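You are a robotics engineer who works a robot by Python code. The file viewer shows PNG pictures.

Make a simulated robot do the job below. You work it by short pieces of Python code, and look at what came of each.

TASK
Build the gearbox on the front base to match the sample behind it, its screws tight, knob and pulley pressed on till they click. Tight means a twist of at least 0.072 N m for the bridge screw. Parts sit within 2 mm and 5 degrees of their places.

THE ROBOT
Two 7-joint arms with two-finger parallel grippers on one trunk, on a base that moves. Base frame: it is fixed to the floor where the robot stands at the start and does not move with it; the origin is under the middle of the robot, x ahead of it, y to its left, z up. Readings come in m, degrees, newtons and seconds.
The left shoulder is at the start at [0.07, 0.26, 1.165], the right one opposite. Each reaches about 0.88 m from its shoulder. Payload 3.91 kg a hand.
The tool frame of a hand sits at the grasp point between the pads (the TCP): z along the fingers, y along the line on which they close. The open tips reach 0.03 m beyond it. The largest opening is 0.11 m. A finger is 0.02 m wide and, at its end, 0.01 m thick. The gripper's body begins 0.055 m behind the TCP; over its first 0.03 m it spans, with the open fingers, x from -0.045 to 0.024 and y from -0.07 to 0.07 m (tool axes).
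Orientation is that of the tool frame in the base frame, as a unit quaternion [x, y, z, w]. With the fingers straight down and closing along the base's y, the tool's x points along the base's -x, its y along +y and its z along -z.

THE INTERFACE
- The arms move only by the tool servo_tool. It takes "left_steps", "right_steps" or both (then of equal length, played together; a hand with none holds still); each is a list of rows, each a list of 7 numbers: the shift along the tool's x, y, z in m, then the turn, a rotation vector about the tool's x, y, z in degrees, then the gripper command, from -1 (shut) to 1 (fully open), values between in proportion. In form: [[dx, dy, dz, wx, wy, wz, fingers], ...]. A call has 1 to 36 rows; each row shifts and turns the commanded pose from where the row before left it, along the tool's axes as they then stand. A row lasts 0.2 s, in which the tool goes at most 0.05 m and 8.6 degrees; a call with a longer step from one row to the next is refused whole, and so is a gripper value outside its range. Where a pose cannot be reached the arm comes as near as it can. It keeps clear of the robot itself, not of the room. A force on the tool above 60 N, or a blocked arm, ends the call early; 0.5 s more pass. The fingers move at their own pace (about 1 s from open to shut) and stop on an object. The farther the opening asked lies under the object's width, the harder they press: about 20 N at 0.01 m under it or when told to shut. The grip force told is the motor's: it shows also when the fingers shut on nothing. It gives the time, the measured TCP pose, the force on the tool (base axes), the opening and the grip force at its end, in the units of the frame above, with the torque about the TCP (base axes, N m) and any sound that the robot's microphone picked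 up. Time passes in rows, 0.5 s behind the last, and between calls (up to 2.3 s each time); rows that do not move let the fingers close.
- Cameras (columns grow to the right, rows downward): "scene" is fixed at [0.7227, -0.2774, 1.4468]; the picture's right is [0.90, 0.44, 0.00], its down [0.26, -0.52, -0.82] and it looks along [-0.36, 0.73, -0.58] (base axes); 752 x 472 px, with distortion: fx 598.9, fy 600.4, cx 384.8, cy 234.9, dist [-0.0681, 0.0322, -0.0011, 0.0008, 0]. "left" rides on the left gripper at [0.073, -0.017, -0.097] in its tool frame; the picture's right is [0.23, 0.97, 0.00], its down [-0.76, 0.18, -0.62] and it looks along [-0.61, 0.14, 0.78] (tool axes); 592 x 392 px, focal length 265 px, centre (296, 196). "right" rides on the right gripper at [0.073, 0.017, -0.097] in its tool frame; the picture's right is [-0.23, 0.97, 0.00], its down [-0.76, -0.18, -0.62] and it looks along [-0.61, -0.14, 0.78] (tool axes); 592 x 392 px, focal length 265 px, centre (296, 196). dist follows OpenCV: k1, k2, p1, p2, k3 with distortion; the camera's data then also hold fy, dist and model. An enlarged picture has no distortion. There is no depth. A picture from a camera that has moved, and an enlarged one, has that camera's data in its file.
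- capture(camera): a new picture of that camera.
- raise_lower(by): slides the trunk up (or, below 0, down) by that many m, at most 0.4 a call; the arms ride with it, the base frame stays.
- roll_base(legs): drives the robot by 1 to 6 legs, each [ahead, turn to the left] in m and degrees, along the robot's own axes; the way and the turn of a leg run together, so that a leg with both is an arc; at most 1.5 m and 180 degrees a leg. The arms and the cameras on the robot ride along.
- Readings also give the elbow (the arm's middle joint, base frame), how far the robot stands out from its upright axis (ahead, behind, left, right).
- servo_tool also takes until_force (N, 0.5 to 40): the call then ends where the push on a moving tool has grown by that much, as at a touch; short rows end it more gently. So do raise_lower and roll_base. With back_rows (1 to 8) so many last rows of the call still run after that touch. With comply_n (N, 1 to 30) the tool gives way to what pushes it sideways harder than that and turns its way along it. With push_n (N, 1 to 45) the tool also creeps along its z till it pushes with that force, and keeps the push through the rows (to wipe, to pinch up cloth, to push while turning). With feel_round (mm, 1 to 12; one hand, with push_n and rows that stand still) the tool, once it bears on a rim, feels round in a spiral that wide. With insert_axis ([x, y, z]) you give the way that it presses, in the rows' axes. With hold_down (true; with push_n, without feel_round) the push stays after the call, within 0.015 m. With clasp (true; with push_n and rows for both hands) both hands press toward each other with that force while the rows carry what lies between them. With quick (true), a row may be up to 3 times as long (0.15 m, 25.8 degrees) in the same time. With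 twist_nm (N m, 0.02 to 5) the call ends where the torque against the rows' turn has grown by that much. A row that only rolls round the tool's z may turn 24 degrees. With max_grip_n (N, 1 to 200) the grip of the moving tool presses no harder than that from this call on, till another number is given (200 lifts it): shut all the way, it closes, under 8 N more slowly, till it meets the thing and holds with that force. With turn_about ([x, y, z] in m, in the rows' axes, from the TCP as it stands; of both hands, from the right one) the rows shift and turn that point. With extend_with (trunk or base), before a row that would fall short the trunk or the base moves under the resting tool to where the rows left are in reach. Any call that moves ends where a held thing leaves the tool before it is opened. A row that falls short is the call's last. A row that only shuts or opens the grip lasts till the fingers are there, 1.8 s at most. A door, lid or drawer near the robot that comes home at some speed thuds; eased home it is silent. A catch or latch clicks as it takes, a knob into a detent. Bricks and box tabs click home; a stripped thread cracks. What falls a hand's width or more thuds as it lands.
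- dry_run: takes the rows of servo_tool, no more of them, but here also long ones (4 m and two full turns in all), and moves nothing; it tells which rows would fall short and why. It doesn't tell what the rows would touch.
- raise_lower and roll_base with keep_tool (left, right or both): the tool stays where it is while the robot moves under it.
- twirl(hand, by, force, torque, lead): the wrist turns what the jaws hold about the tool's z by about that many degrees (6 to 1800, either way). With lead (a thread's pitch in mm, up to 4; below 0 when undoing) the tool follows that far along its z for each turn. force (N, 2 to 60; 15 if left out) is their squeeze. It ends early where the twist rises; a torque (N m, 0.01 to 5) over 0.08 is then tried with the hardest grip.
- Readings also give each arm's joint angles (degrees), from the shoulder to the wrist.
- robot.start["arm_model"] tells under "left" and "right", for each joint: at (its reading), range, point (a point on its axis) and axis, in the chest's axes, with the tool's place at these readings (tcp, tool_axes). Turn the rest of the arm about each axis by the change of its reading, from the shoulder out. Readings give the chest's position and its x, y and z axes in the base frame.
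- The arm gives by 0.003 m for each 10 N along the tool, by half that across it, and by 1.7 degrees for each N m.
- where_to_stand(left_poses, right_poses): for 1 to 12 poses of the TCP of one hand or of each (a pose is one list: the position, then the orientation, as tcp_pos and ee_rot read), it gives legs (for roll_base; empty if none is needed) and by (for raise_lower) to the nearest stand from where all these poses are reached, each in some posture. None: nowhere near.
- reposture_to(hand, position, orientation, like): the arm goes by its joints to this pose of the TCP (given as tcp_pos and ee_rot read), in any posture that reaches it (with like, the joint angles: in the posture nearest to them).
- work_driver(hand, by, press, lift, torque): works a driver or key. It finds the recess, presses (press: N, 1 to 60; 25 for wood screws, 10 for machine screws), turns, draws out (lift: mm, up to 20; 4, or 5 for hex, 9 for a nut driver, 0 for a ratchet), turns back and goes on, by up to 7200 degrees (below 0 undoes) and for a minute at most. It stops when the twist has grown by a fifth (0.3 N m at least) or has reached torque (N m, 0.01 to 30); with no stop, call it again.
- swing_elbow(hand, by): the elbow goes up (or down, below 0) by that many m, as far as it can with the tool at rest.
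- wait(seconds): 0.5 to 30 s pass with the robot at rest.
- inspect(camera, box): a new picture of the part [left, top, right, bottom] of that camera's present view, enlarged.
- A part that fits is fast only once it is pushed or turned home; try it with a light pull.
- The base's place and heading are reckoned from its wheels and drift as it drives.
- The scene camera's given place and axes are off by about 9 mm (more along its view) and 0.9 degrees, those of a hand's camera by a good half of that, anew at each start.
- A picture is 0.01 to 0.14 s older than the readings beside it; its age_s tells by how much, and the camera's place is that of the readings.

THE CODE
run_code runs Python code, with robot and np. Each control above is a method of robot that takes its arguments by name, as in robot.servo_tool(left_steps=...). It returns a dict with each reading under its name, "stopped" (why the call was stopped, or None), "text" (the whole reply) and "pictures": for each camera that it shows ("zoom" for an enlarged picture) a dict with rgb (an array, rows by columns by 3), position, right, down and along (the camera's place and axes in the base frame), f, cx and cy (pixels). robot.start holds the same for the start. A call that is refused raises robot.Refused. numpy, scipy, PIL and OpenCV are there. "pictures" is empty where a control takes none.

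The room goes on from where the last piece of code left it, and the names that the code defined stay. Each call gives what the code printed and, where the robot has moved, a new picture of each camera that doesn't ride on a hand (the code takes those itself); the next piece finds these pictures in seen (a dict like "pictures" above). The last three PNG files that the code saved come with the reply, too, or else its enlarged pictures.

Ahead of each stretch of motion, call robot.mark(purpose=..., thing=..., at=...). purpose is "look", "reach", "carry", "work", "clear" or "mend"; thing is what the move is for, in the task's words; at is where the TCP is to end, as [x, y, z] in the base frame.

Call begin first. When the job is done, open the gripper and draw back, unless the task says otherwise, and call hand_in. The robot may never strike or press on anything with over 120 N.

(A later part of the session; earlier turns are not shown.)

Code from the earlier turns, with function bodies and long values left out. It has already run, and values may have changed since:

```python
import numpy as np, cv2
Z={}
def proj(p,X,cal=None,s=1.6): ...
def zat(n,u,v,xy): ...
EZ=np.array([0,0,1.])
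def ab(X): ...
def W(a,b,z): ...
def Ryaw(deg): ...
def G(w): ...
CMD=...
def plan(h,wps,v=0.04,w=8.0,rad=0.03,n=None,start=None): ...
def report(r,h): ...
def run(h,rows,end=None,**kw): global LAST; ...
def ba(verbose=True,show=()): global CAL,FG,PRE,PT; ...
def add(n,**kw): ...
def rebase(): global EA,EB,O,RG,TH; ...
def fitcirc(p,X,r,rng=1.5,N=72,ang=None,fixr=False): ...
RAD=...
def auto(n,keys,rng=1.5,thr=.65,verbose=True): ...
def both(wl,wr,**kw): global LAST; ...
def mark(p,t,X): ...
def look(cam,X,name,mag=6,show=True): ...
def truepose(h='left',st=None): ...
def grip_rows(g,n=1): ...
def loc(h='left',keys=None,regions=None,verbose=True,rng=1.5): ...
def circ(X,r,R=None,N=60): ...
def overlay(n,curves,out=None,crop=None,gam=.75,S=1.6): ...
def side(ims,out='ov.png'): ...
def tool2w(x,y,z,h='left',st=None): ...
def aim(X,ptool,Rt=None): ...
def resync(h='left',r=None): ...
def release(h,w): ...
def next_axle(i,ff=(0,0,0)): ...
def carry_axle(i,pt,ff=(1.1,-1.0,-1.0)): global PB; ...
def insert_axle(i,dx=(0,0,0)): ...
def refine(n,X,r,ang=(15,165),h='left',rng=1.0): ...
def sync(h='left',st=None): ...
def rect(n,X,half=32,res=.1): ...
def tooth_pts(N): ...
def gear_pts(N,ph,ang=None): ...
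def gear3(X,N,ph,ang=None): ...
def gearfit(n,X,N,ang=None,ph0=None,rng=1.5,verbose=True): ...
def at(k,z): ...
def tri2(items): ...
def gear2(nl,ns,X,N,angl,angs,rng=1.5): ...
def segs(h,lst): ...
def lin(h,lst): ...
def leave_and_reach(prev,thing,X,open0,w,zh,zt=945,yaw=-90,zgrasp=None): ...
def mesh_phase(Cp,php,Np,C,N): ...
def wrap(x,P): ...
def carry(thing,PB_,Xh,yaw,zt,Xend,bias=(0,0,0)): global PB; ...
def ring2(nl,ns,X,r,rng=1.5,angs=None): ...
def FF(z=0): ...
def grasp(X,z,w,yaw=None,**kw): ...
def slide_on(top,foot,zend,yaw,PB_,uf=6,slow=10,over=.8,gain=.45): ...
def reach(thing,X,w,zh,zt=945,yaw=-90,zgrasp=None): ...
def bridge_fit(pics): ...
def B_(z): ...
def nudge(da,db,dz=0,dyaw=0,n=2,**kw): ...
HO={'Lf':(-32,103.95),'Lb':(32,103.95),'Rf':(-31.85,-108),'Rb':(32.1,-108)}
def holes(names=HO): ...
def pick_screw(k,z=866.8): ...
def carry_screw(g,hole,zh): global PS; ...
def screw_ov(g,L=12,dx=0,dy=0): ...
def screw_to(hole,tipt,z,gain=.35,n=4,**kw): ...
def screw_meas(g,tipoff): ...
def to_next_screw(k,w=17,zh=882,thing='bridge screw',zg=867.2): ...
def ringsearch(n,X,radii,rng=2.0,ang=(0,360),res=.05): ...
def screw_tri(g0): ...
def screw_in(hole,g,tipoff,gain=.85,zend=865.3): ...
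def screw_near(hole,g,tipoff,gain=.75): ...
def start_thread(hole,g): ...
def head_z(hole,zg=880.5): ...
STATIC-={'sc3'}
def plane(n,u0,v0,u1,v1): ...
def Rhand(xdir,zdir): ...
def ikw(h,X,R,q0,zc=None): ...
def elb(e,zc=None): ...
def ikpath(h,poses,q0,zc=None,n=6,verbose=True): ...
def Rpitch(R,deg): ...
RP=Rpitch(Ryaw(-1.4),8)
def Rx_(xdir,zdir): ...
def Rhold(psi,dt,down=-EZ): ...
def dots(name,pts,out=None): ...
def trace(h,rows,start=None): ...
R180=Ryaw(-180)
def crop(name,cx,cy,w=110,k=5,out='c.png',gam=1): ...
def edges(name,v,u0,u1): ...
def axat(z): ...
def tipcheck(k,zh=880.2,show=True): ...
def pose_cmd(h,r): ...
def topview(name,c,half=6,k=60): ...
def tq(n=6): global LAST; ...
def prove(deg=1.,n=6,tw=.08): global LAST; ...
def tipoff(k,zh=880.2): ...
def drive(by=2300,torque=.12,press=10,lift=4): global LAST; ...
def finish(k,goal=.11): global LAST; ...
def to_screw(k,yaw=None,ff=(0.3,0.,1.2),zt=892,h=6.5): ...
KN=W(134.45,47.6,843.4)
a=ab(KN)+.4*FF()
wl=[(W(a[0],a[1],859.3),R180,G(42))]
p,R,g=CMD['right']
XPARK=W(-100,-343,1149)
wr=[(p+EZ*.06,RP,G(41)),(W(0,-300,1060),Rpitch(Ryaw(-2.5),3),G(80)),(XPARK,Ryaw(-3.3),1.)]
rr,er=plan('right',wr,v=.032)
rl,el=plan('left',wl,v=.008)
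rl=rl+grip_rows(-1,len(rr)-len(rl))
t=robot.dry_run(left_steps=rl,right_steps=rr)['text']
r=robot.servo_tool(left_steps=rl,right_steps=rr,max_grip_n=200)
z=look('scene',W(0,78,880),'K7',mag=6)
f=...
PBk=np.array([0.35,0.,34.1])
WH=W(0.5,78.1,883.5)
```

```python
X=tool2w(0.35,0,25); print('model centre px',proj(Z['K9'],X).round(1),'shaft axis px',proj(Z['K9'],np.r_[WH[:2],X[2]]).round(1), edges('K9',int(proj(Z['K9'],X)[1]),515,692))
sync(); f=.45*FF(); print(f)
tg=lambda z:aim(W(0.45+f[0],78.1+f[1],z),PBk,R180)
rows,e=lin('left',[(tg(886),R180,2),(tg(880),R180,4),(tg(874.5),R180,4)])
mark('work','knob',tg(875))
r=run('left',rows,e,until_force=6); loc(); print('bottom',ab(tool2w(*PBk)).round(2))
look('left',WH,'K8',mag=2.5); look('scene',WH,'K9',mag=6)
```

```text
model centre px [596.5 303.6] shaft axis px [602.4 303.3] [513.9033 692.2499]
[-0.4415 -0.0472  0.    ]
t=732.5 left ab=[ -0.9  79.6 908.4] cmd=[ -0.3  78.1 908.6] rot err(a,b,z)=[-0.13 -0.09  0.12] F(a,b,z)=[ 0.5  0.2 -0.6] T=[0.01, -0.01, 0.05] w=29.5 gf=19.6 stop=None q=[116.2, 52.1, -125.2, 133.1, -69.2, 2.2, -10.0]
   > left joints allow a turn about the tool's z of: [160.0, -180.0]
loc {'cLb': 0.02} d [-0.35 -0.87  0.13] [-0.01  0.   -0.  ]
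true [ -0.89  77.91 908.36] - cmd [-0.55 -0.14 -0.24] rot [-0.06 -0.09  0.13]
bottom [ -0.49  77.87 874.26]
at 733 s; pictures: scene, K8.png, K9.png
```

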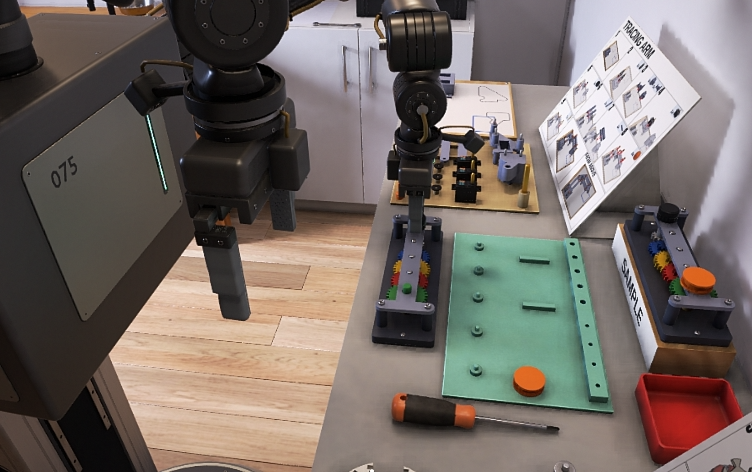

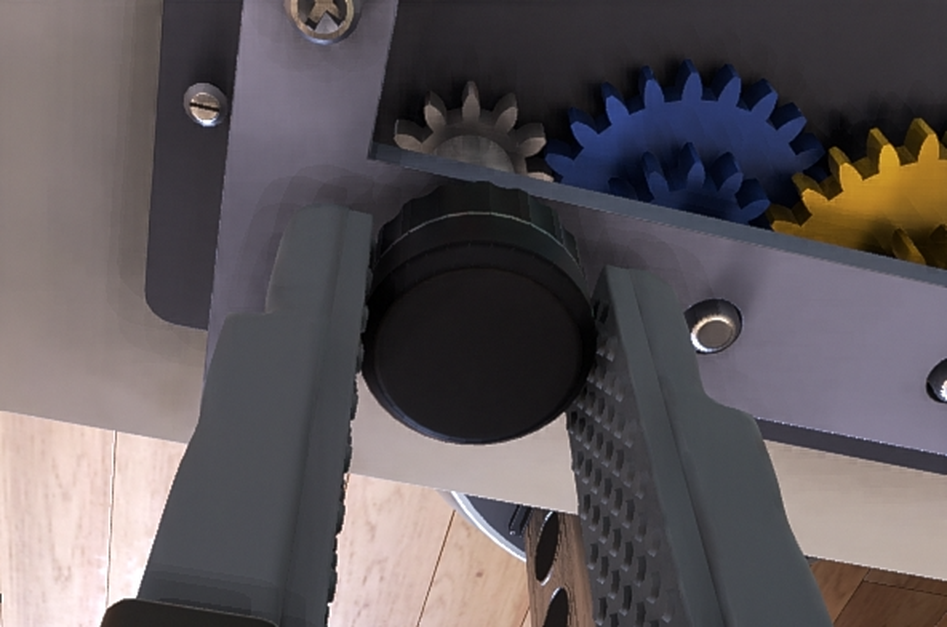

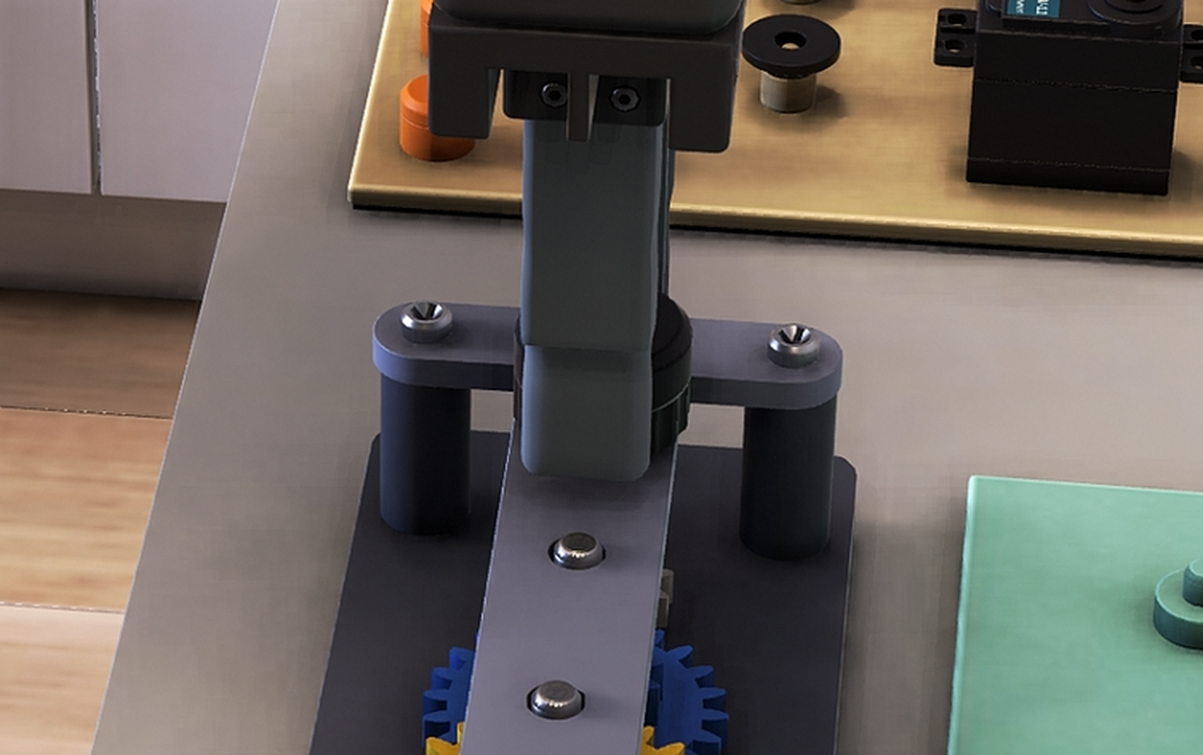

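```python
rows=[[0.,0.,.001,0.,0.,0.,-1.]]*12
mark('work','knob',CMD['left'][0]-EZ*.002)
r=robot.servo_tool(left_steps=rows,until_force=22); LAST=r; 
if r['stopped']: pose_cmd('left',r)
else: CMD['left'][0]=CMD['left'][0]-EZ*.012
report(r,'left'); loc(); print('bottom',ab(tool2w(*PBk)).round(2))
look('left',WH,'K10',mag=2.5); look('scene',WH,'K11',mag=6)
```

```text
t=735.1 left ab=[  0.2  78.5 904.3] cmd=[ -0.3  78.1 896.6] rot err(a,b,z)=[ 0.3  -0.28  0.12] F(a,b,z)=[-1.3  2.3 14.9] T=[0.05, 0.01, 0.0] w=29.6 gf=19.9 stop=None q=[115.0, 51.9, -125.2, 132.9, -69.0, 0.9, -10.1]
   > left joints allow a turn about the tool's z of: [160.0, -180.0]
   > heard: snap
loc {'cLb': 0.02} d [-0.45 -0.78  0.15] [-0.01  0.    0.  ]
true [ -0.9   77.33 903.77] - cmd [-0.56 -0.72  7.17] rot [ 0.25 -0.26  0.16]
bottom [ -0.4   77.48 869.67]
at 735 s; pictures: scene, K10.png, K11.png
```

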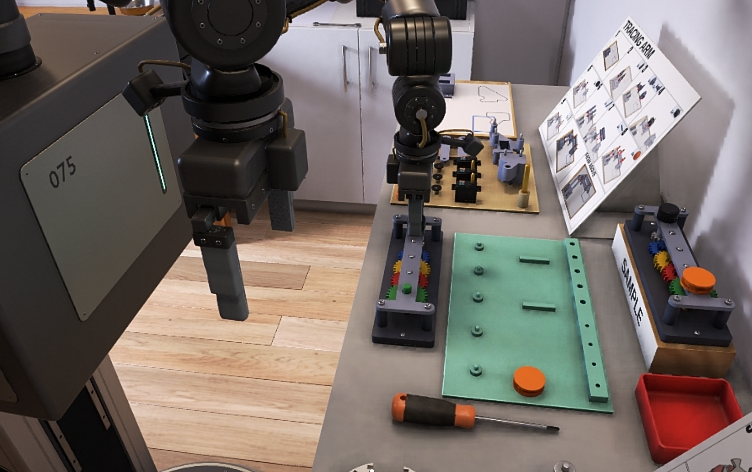

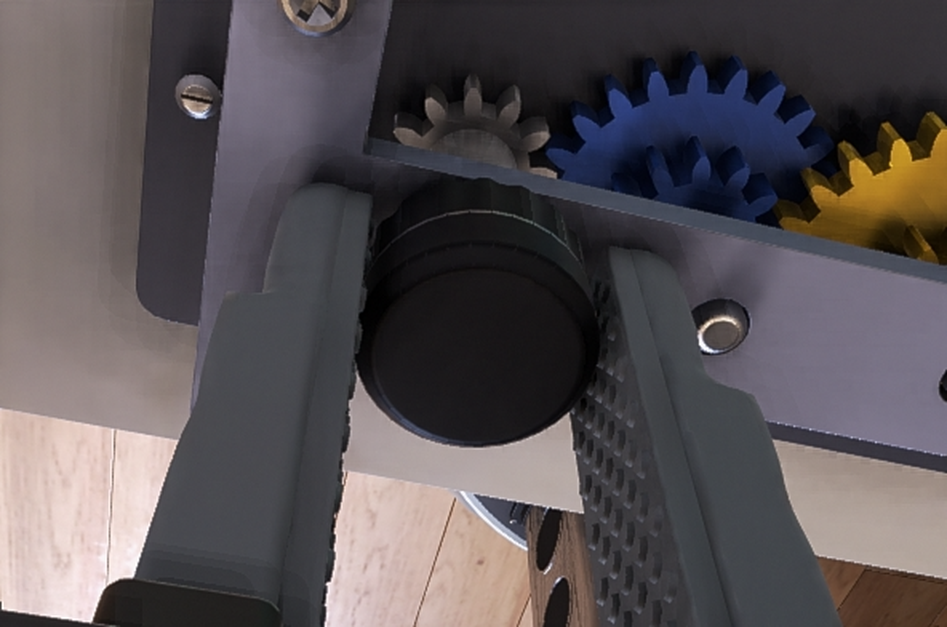

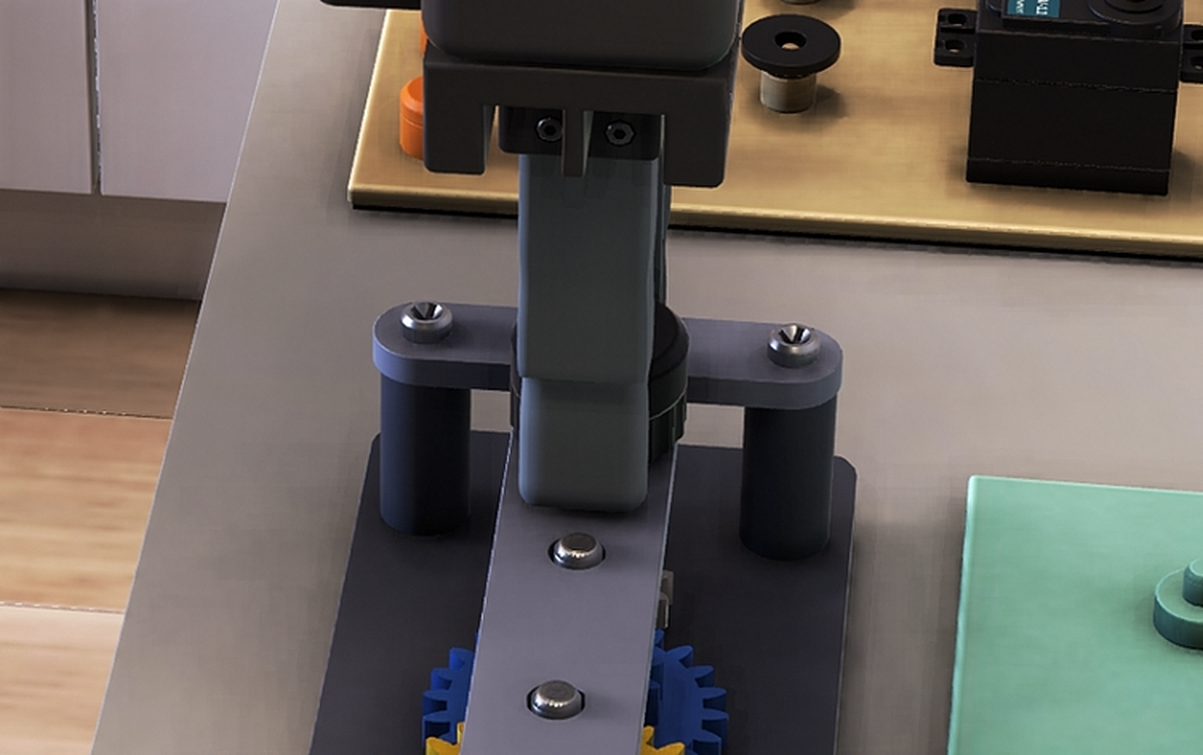

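```python
def pulltest(thing,unload,f=4,n=8):
    global LAST
    mark('work',thing,CMD['left'][0]+EZ*(unload+.002))
    if unload>0:
        p,R,g=CMD['left']; rows,e=lin('left',[(p+EZ*unload,R,3)]); run('left',rows,e)
    z0=LAST['left_tcp_pos'][2]
    r=robot.servo_tool(left_steps=[[0.,0.,-.0007,0.,0.,0.,-1.]]*n,until_force=f); LAST=r
    if r['stopped']: pose_cmd('left',r)
    else: CMD['left'][0]=CMD['left'][0]+EZ*.0007*n
    report(r,'left'); print('rose',round((r['left_tcp_pos'][2]-z0)*1000,1))
pulltest('knob',.0072)
look('scene',WH,'K12',mag=6)
```

```text
t=736.0 left ab=[  0.   78.9 904.6] cmd=[ -0.3  78.1 903.8] rot err(a,b,z)=[-0.11  0.02  0.12] F(a,b,z)=[ 0.3 -0.2 -1. ] T=[0.0, 0.03, -0.01] w=29.0 gf=19.7 stop=None q=[115.2, 52.1, -125.0, 132.9, -69.1, 1.4, -10.1]
   > left joints allow a turn about the tool's z of: [160.0, -180.0]
t=737.3 left ab=[  0.1  79.2 904.5] cmd=[  0.1  79.2 904.5] rot err(a,b,z)=[0. 0. 0.] F(a,b,z)=[-0.7  0.4 -1.3] T=[-0.01, 0.03, 0.02] w=29.0 gf=20.4 stop=stopped in row 4 (left hand): the force on the tool changed by as much as was asked; the commanded pose now lies on the row's line, as far along as the tool got q=[115.1, 52.1, -125.0, 132.9, -69.1, 1.3, -10.2]
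   > left joints allow a turn about the tool's z of: [160.0, -180.0]
   > stopped in row 4 (left hand): the force on the tool changed by as much as was asked; the commanded pose now lies on the row's line, as far along as the tool got
rose -0.1
at 737 s; pictures: scene, K12.png
```

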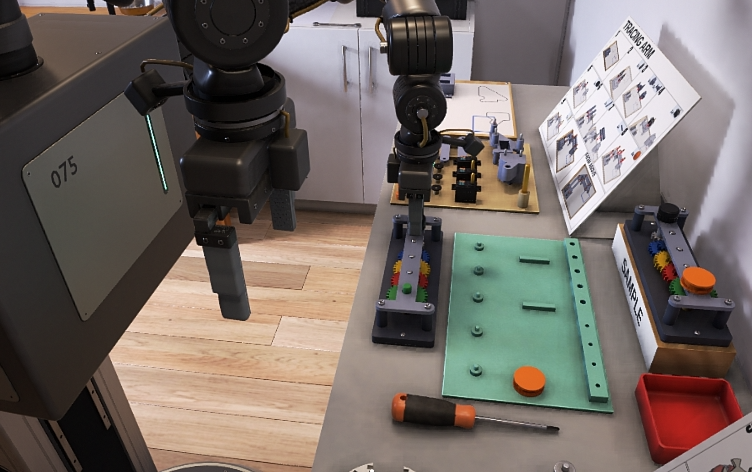

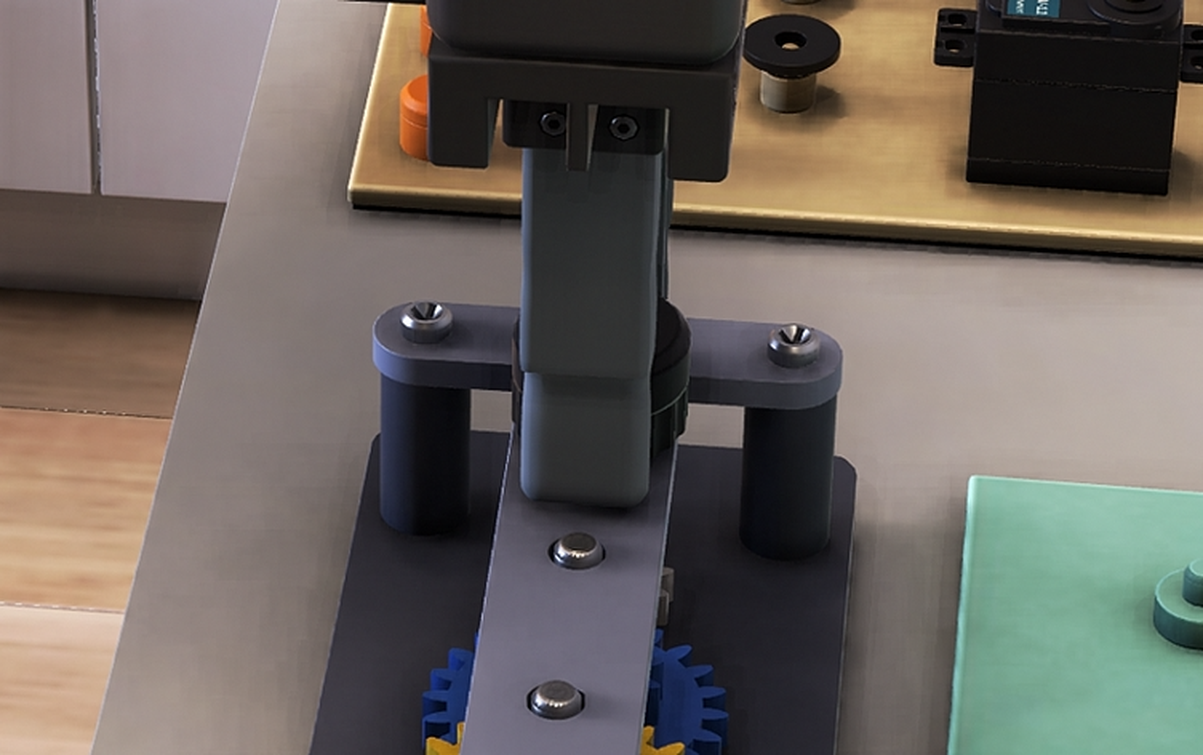

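```python
PU=PT['pulley'].copy()
leave_and_reach('knob','pulley',PU,37,53,888,zt=950,yaw=-180,zgrasp=857)
z=look('left',PU,'U0',mag=3); f=fitcirc(z,PU,20,1.5); print('pulley',ab(f[0]).round(2),np.round(f[1:],2))
look('scene',W(0,78,885),'K13',mag=6)
```

```text
t=737.8 left ab=[  0.4  79.2 904.5] cmd=[  0.1  79.2 904.5] rot err(a,b,z)=[ 0.02  0.11 -0.11] F(a,b,z)=[0.2 0.  0.4] T=[0.01, -0.02, -0.01] w=37.2 gf=0.1 stop=None q=[115.1, 52.1, -125.0, 132.8, -69.1, 1.4, -10.3]
   > left_mean force: [-0.13, 0.27, -0.21]
   > right_mean force: [0.04, -0.11, 0.14]
   > left joints allow a turn about the tool's z of: [160.0, -180.0]
t=740.9 left ab=[ 167.3 -192.   885.7] cmd=[ 168.6 -189.5  888. ] rot err(a,b,z)=[ 0.34 -0.06 -0.36] F(a,b,z)=[ 0.3 -0.  -0.4] T=[0.0, 0.0, 0.0] w=52.9 gf=0.0 stop=None q=[103.4, 4.6, -119.0, 80.1, -64.8, 17.7, -11.0]
   > left joints allow a turn about the tool's z of: [170.0, -190.0]
loc {'pb': 0.03, 'pg': 0.04} d [-0.15  0.4  -0.27] [-0.06 -0.03 -0.07]
true [ 166.93 -191.91  885.11] - cmd [-1.64 -2.38 -2.89] rot [ 0.23 -0.06 -0.42]
pulley [ 169.83 -189.15  839.38] [20.34  0.6 ]
at 741 s; pictures: scene, U0.png, K13.png
```

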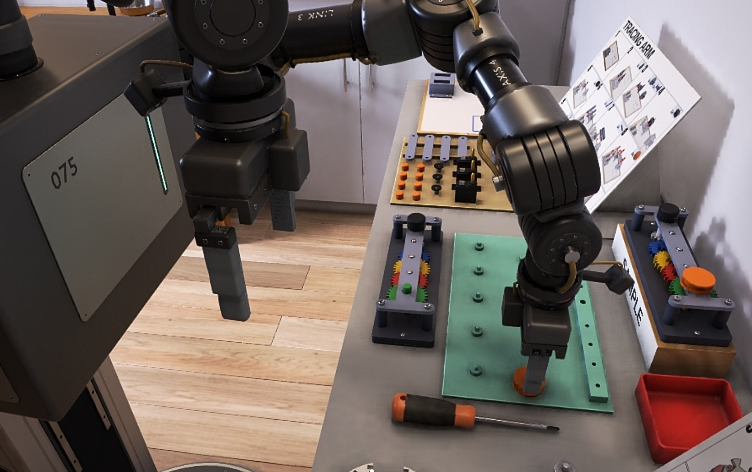

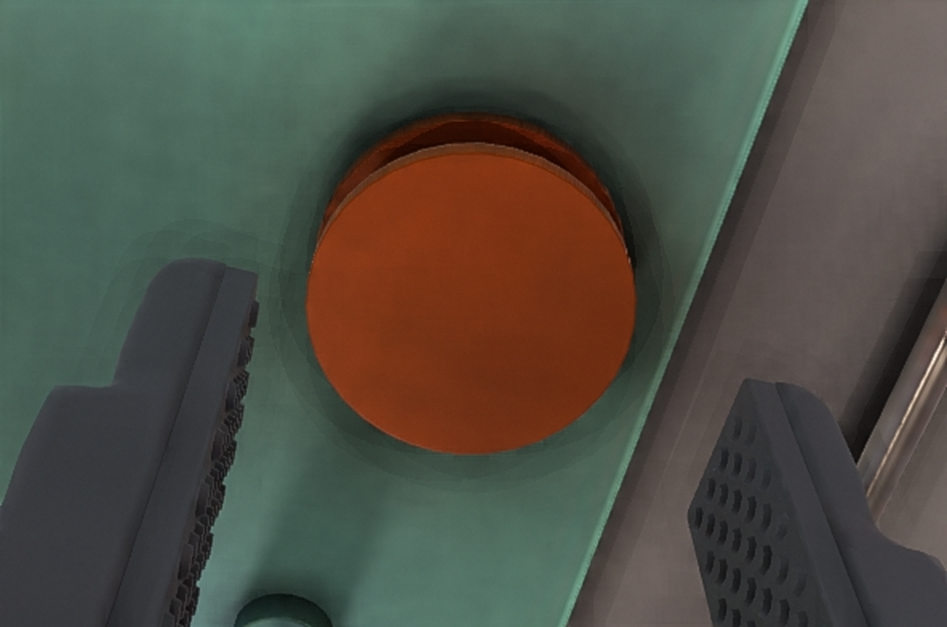

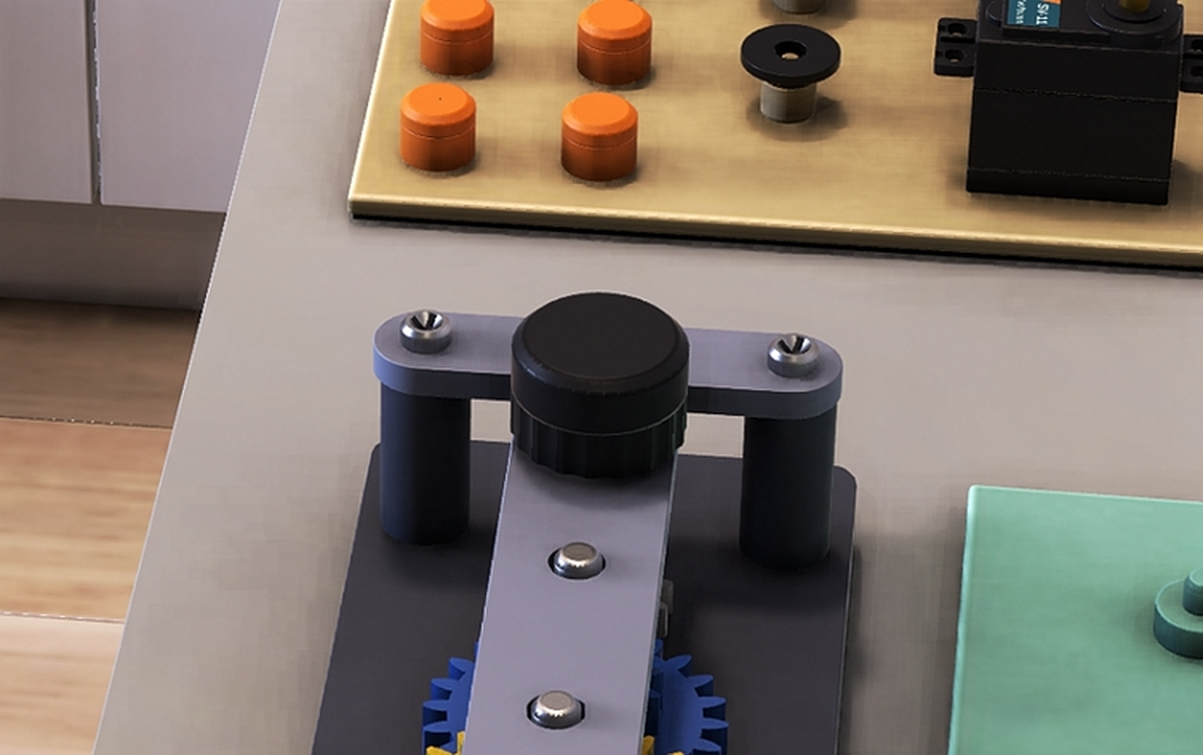

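```python
f=fitcirc(Z['K13'],W(0.3,78,892),13,1.5); print('knob top',zat('K13',*proj(Z['K13'],f[0]),W(0.3,78,892)),f[1:])
STATIC.discard('pulley')
mark('reach','pulley',W(169.6,-189.3,858))
grasp(W(169.6,-189.3,0),858.0,52,yaw=-180)
z=look('left',PU,'U1',mag=2.5); f=fitcirc(z,PU,20,1.0,ang=(110,250),fixr=True); print('pulley',ab(f[0]).round(2),np.round(f[1:],2))
Rl,tl=truepose(); print('top centre in tool',(Rl.T@(f[0]-tl)*1000).round(2))
z=look('scene',PU,'U2',mag=6)
z=look('scene',W(0,-78,880),'U3',mag=6); f=fitcirc(z,W(0.3,-78.5,883.3),5.4,1.0); print('green',ab(f[0]).round(2),np.round(f[1:],2))
```

```text
knob top (np.float64(0.8920371617430508), np.float64(5.5934964167036924e-05)) (np.float64(14.80418765125515), np.float64(0.5555555555555556))
t=743.3 left ab=[ 170.1 -190.9  860.3] cmd=[ 168.7 -190.1  858. ] rot err(a,b,z)=[ 0.23 -0.04  0.23] F(a,b,z)=[-0.3 -0.2  0.1] T=[-0.01, 0.01, -0.01] w=38.7 gf=19.9 stop=None q=[101.1, 3.9, -121.2, 78.7, -62.3, 16.6, -10.8]
   > left joints allow a turn about the tool's z of: [170.0, -190.0]
loc {} d [0. 0. 0.] [0. 0. 0.]
true [ 169.95 -191.41  859.14] - cmd [ 1.23 -1.27  1.14] rot [ 0.23 -0.    0.23]
pulley [ 170.76 -191.17  839.38] [20.    0.97]
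true [ 169.95 -191.41  859.14] - cmd [ 1.23 -1.27  1.14] rot [ 0.23 -0.    0.23]
top centre in tool [ 0.81 -0.16 19.76]
green [  0.66 -78.74 883.3 ] [5.42 0.76]
at 743 s; pictures: scene, U1.png, U2.png, U3.png
```

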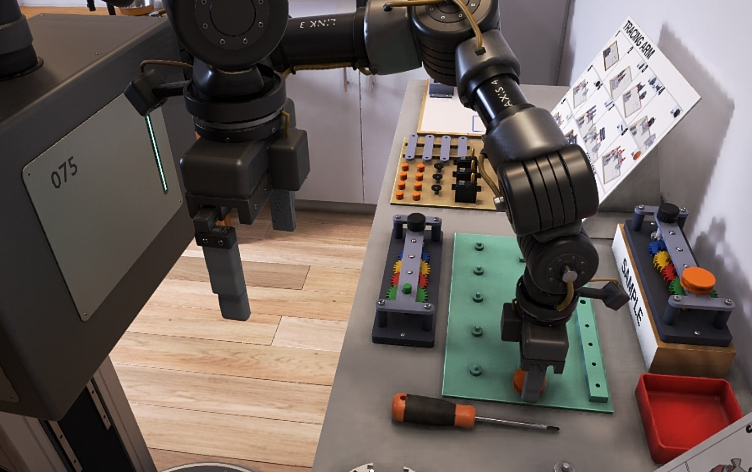

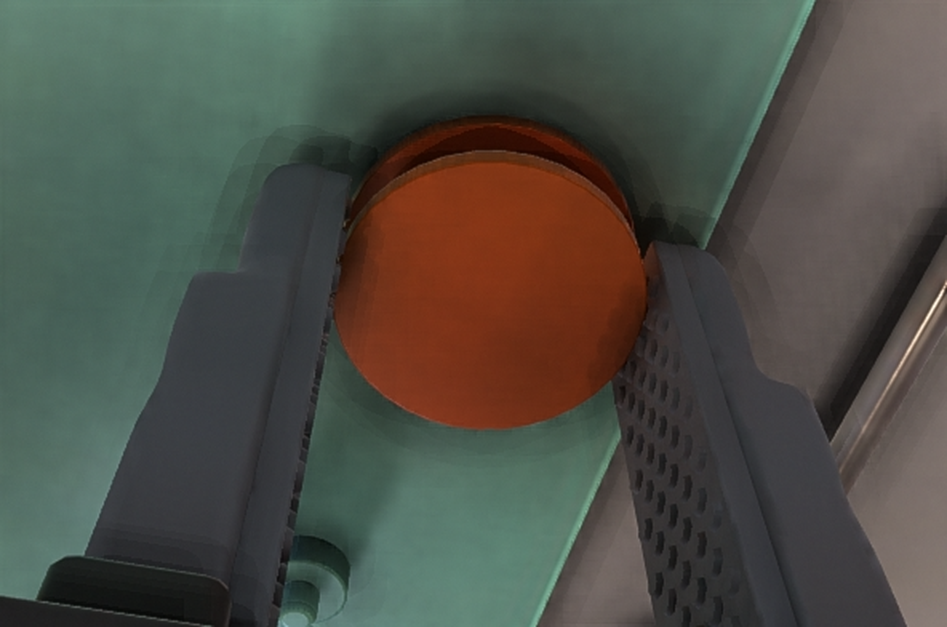

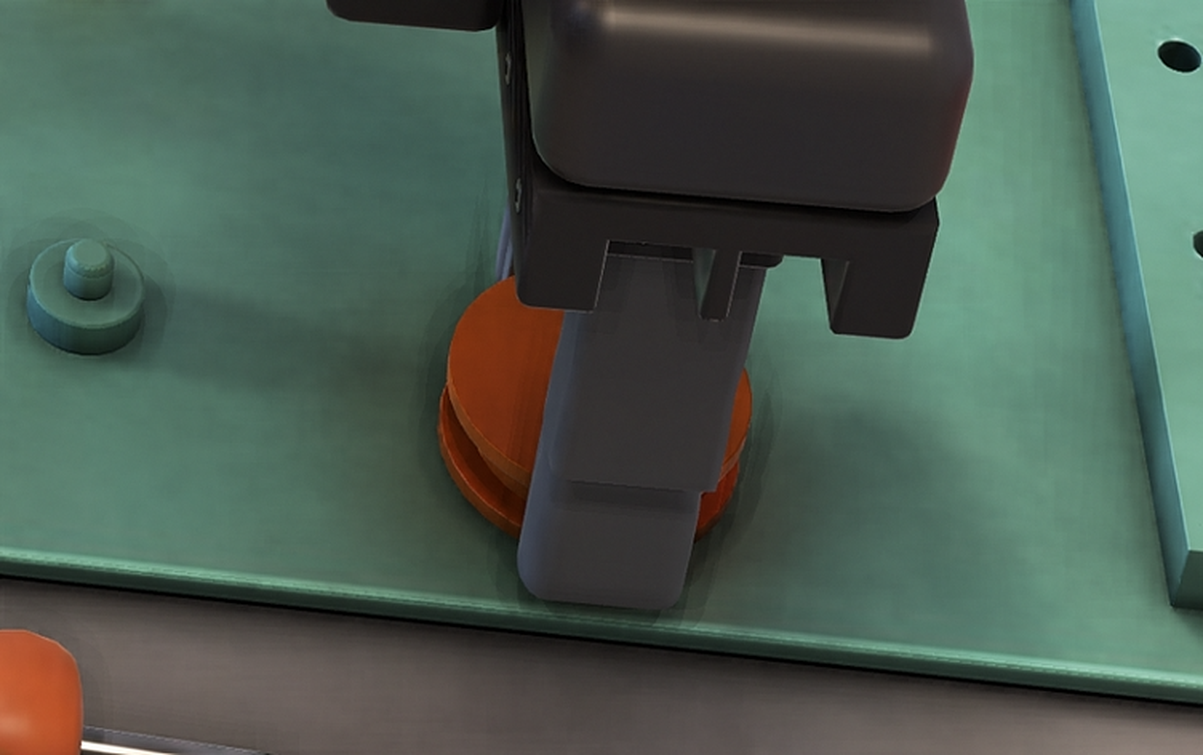

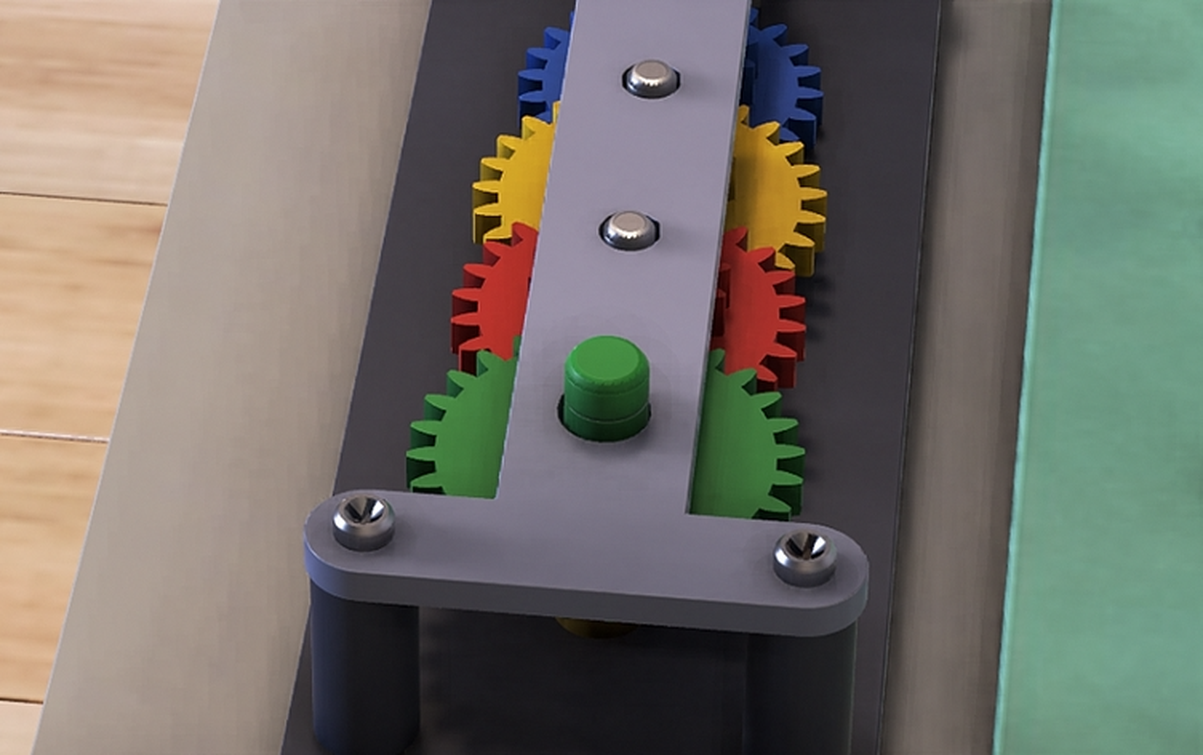

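```python
for zz in [838.4,839.4,840.4]:
    f=fitcirc(Z['U1'],W(170.76,-191.17,zz),20,.6,ang=(95,265)); print(zz,ab(f[0]).round(2),np.round(f[1:],2))
PBp=np.array([0.6,-0.1,33.9]); GR=W(0.55,-78.6,883.3)
carry('pulley',PBp,GR+EZ*.0065,-180,940,W(0.5,-78.6,875))
print('bottom',ab(tool2w(*PBp)).round(2))
look('left',GR,'U4',mag=2.2); look('scene',GR,'U5',mag=6)
X=tool2w(0.6,-.1,20); print('model centre px',proj(Z['U5'],X).round(1),'shaft axis px',proj(Z['U5'],np.r_[GR[:2],X[2]]).round(1))
```

```text
838.4 [ 170.09 -191.31  838.4 ] [20.14  0.93]
839.4 [ 170.74 -191.14  839.4 ] [19.98  0.92]
840.4 [ 171.39 -190.98  840.4 ] [19.83  0.94]
t=745.8 left ab=[ -0.9 -79.3 923.9] cmd=[ -0.7 -81.4 923.7] rot err(a,b,z)=[ 0.15  0.21 -0.36] F(a,b,z)=[-0.8  0.1  0.7] T=[-0.03, 0.0, 0.03] w=38.7 gf=19.8 stop=None q=[111.2, 26.3, -113.3, 132.0, -67.5, 5.5, 15.9]
   > left joints allow a turn about the tool's z of: [180.0, -150.0]
loc {'cRb': 0.02} d [ 0.12 -0.48  0.15] [-0.01 -0.01 -0.01]
true [ -1.67 -80.28 923.56] - cmd [-0.94  1.16 -0.14] rot [ 0.12  0.2  -0.32]
bottom [ -1.19 -80.12 889.66]
model centre px [591.4 278.5] shaft axis px [604.  272.6]
at 746 s; pictures: scene, U4.png, U5.png
```

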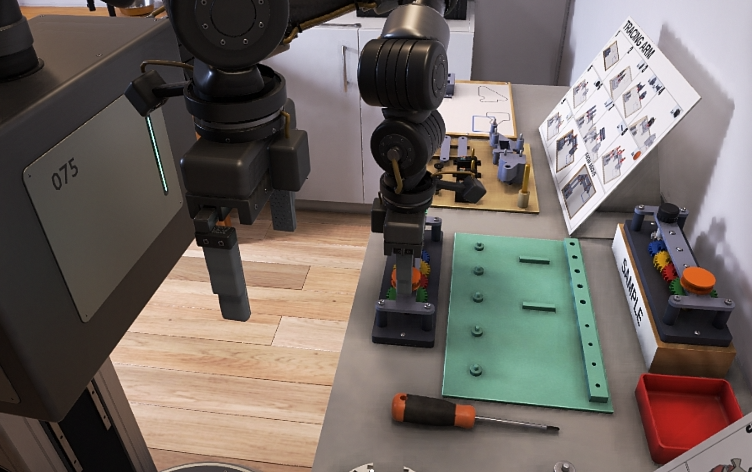

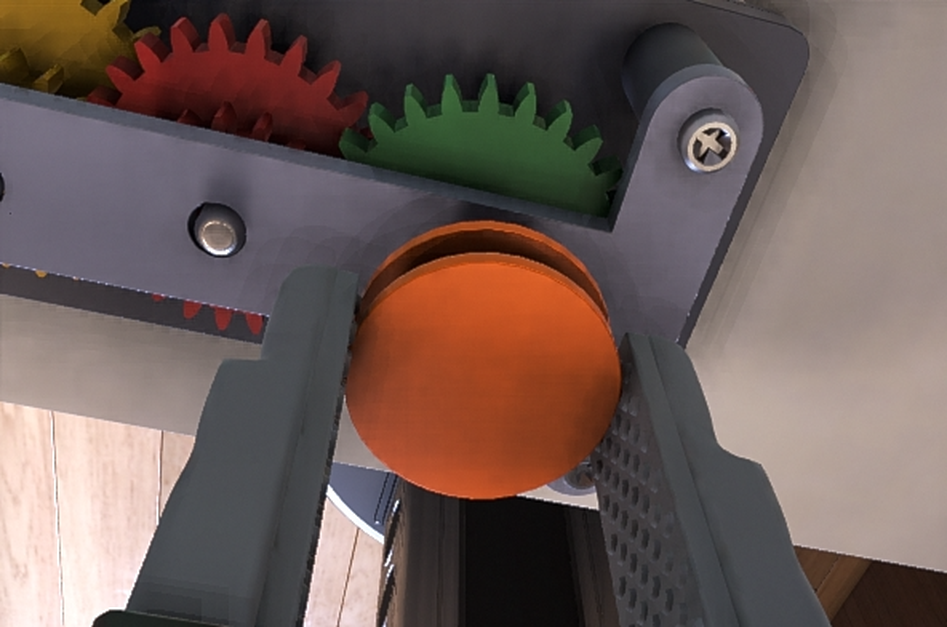

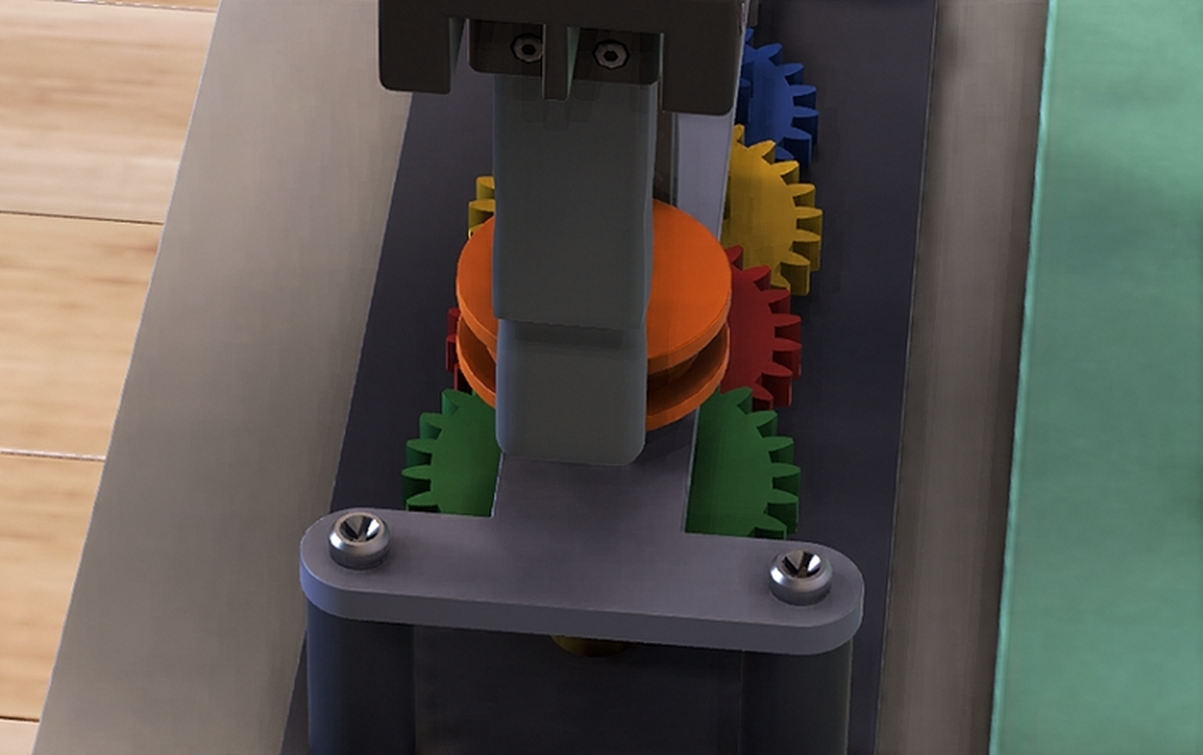

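```python
PBp=np.array([0.95,-0.1,33.9])
sync(); f=.4*FF(); print(f)
tg=lambda z:aim(W(0.5+f[0],-78.6+f[1],z),PBp,R180)
rows,e=lin('left',[(tg(886),R180,3),(tg(880),R180,4),(tg(875.5),R180,3)])
mark('work','pulley',tg(875))
r=run('left',rows,e,until_force=6); loc(); print('bottom',ab(tool2w(*PBp)).round(2))
look('left',GR,'U6',mag=2.2); look('scene',GR,'U7',mag=6)
```

```text
[-0.4969 -0.45    0.    ]
t=748.4 left ab=[ -1.  -78.1 910.7] cmd=[ -0.9 -79.1 909.4] rot err(a,b,z)=[-0.45  0.08  0.34] F(a,b,z)=[-0.1  0.4 -0.4] T=[-0.01, -0.02, -0.01] w=38.7 gf=20.2 stop=None q=[109.2, 26.8, -114.0, 131.7, -67.1, 3.1, 15.4]
   > left joints allow a turn about the tool's z of: [180.0, -150.0]
loc {'cRb': 0.02} d [-0.95 -0.13  0.15] [-0.    0.01 -0.01]
true [ -1.48 -77.82 910.26] - cmd [-0.53  1.33  0.86] rot [-0.44  0.08  0.32]
bottom [ -0.57 -77.98 876.36]
at 748 s; pictures: scene, U6.png, U7.png
```

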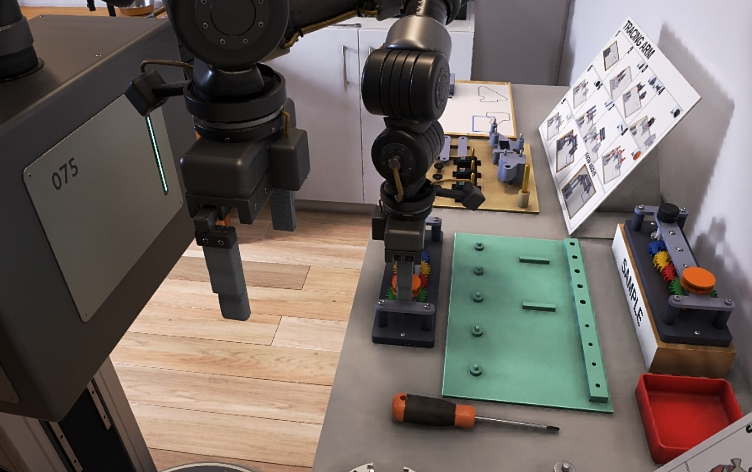

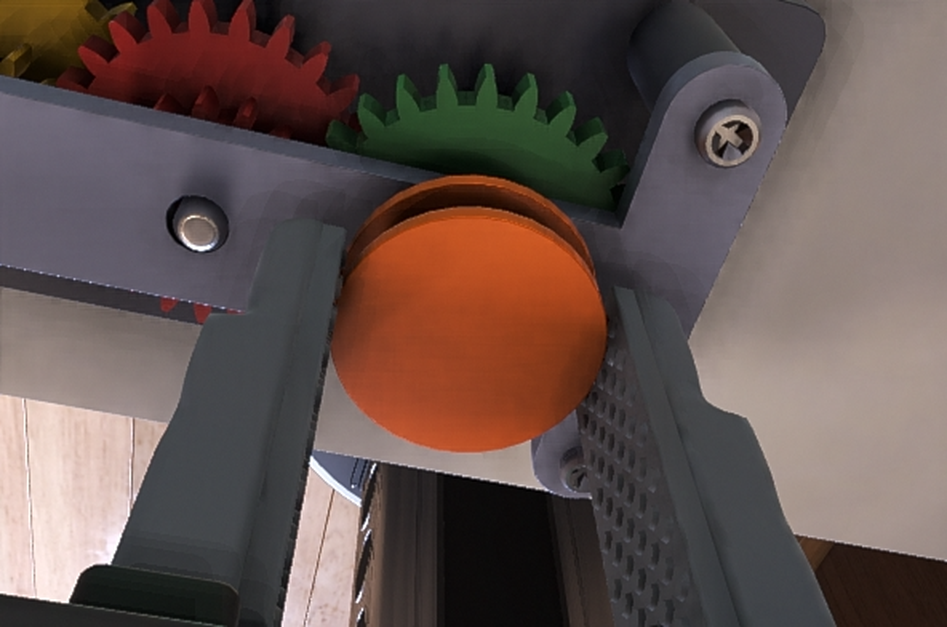

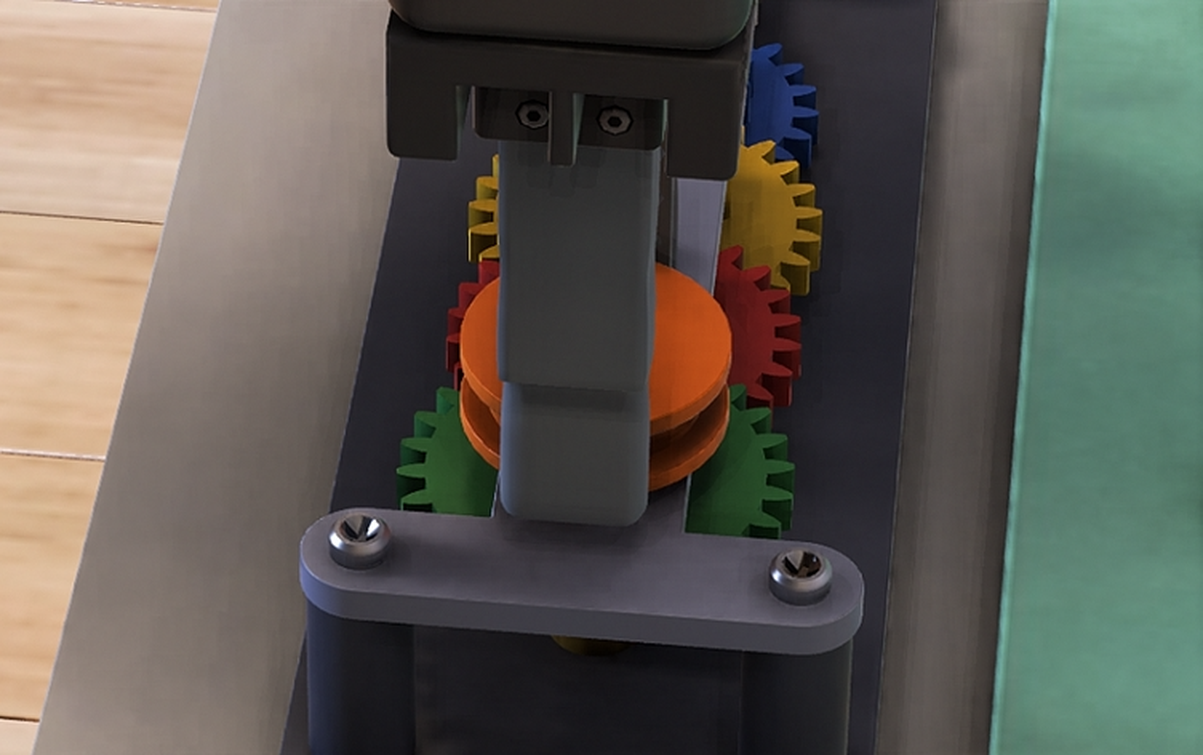

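```python
rows=[[0.,0.,.001,0.,0.,0.,-1.]]*10
mark('work','pulley',CMD['left'][0]-EZ*.002)
r=robot.servo_tool(left_steps=rows,until_force=20); LAST=r
if r['stopped']: pose_cmd('left',r)
else: CMD['left'][0]=CMD['left'][0]-EZ*.010
report(r,'left'); print('bottom',ab(tool2w(*PBp)).round(2))
look('left',GR,'U8',mag=2.2); look('scene',GR,'U9',mag=6)
```

```text
t=751.2 left ab=[ -0.  -78.1 908.9] cmd=[ -0.  -78.1 908.9] rot err(a,b,z)=[0. 0. 0.] F(a,b,z)=[ 0.   0.1 -0.1] T=[0.02, 0.01, -0.02] w=38.7 gf=20.1 stop=stopped in row 10 (left hand): the force on the tool changed by as much as was asked; the commanded pose now lies on the row's line, as far along as the tool got q=[109.0, 26.0, -115.3, 131.6, -66.4, 1.7, 15.6]
   > left joints allow a turn about the tool's z of: [180.0, -150.0]
   > heard: snap
   > stopped in row 10 (left hand): the force on the tool changed by as much as was asked; the commanded pose now lies on the row's line, as far along as the tool got
bottom [  1.21 -77.97 875.01]
at 751 s; pictures: scene, U8.png, U9.png
```

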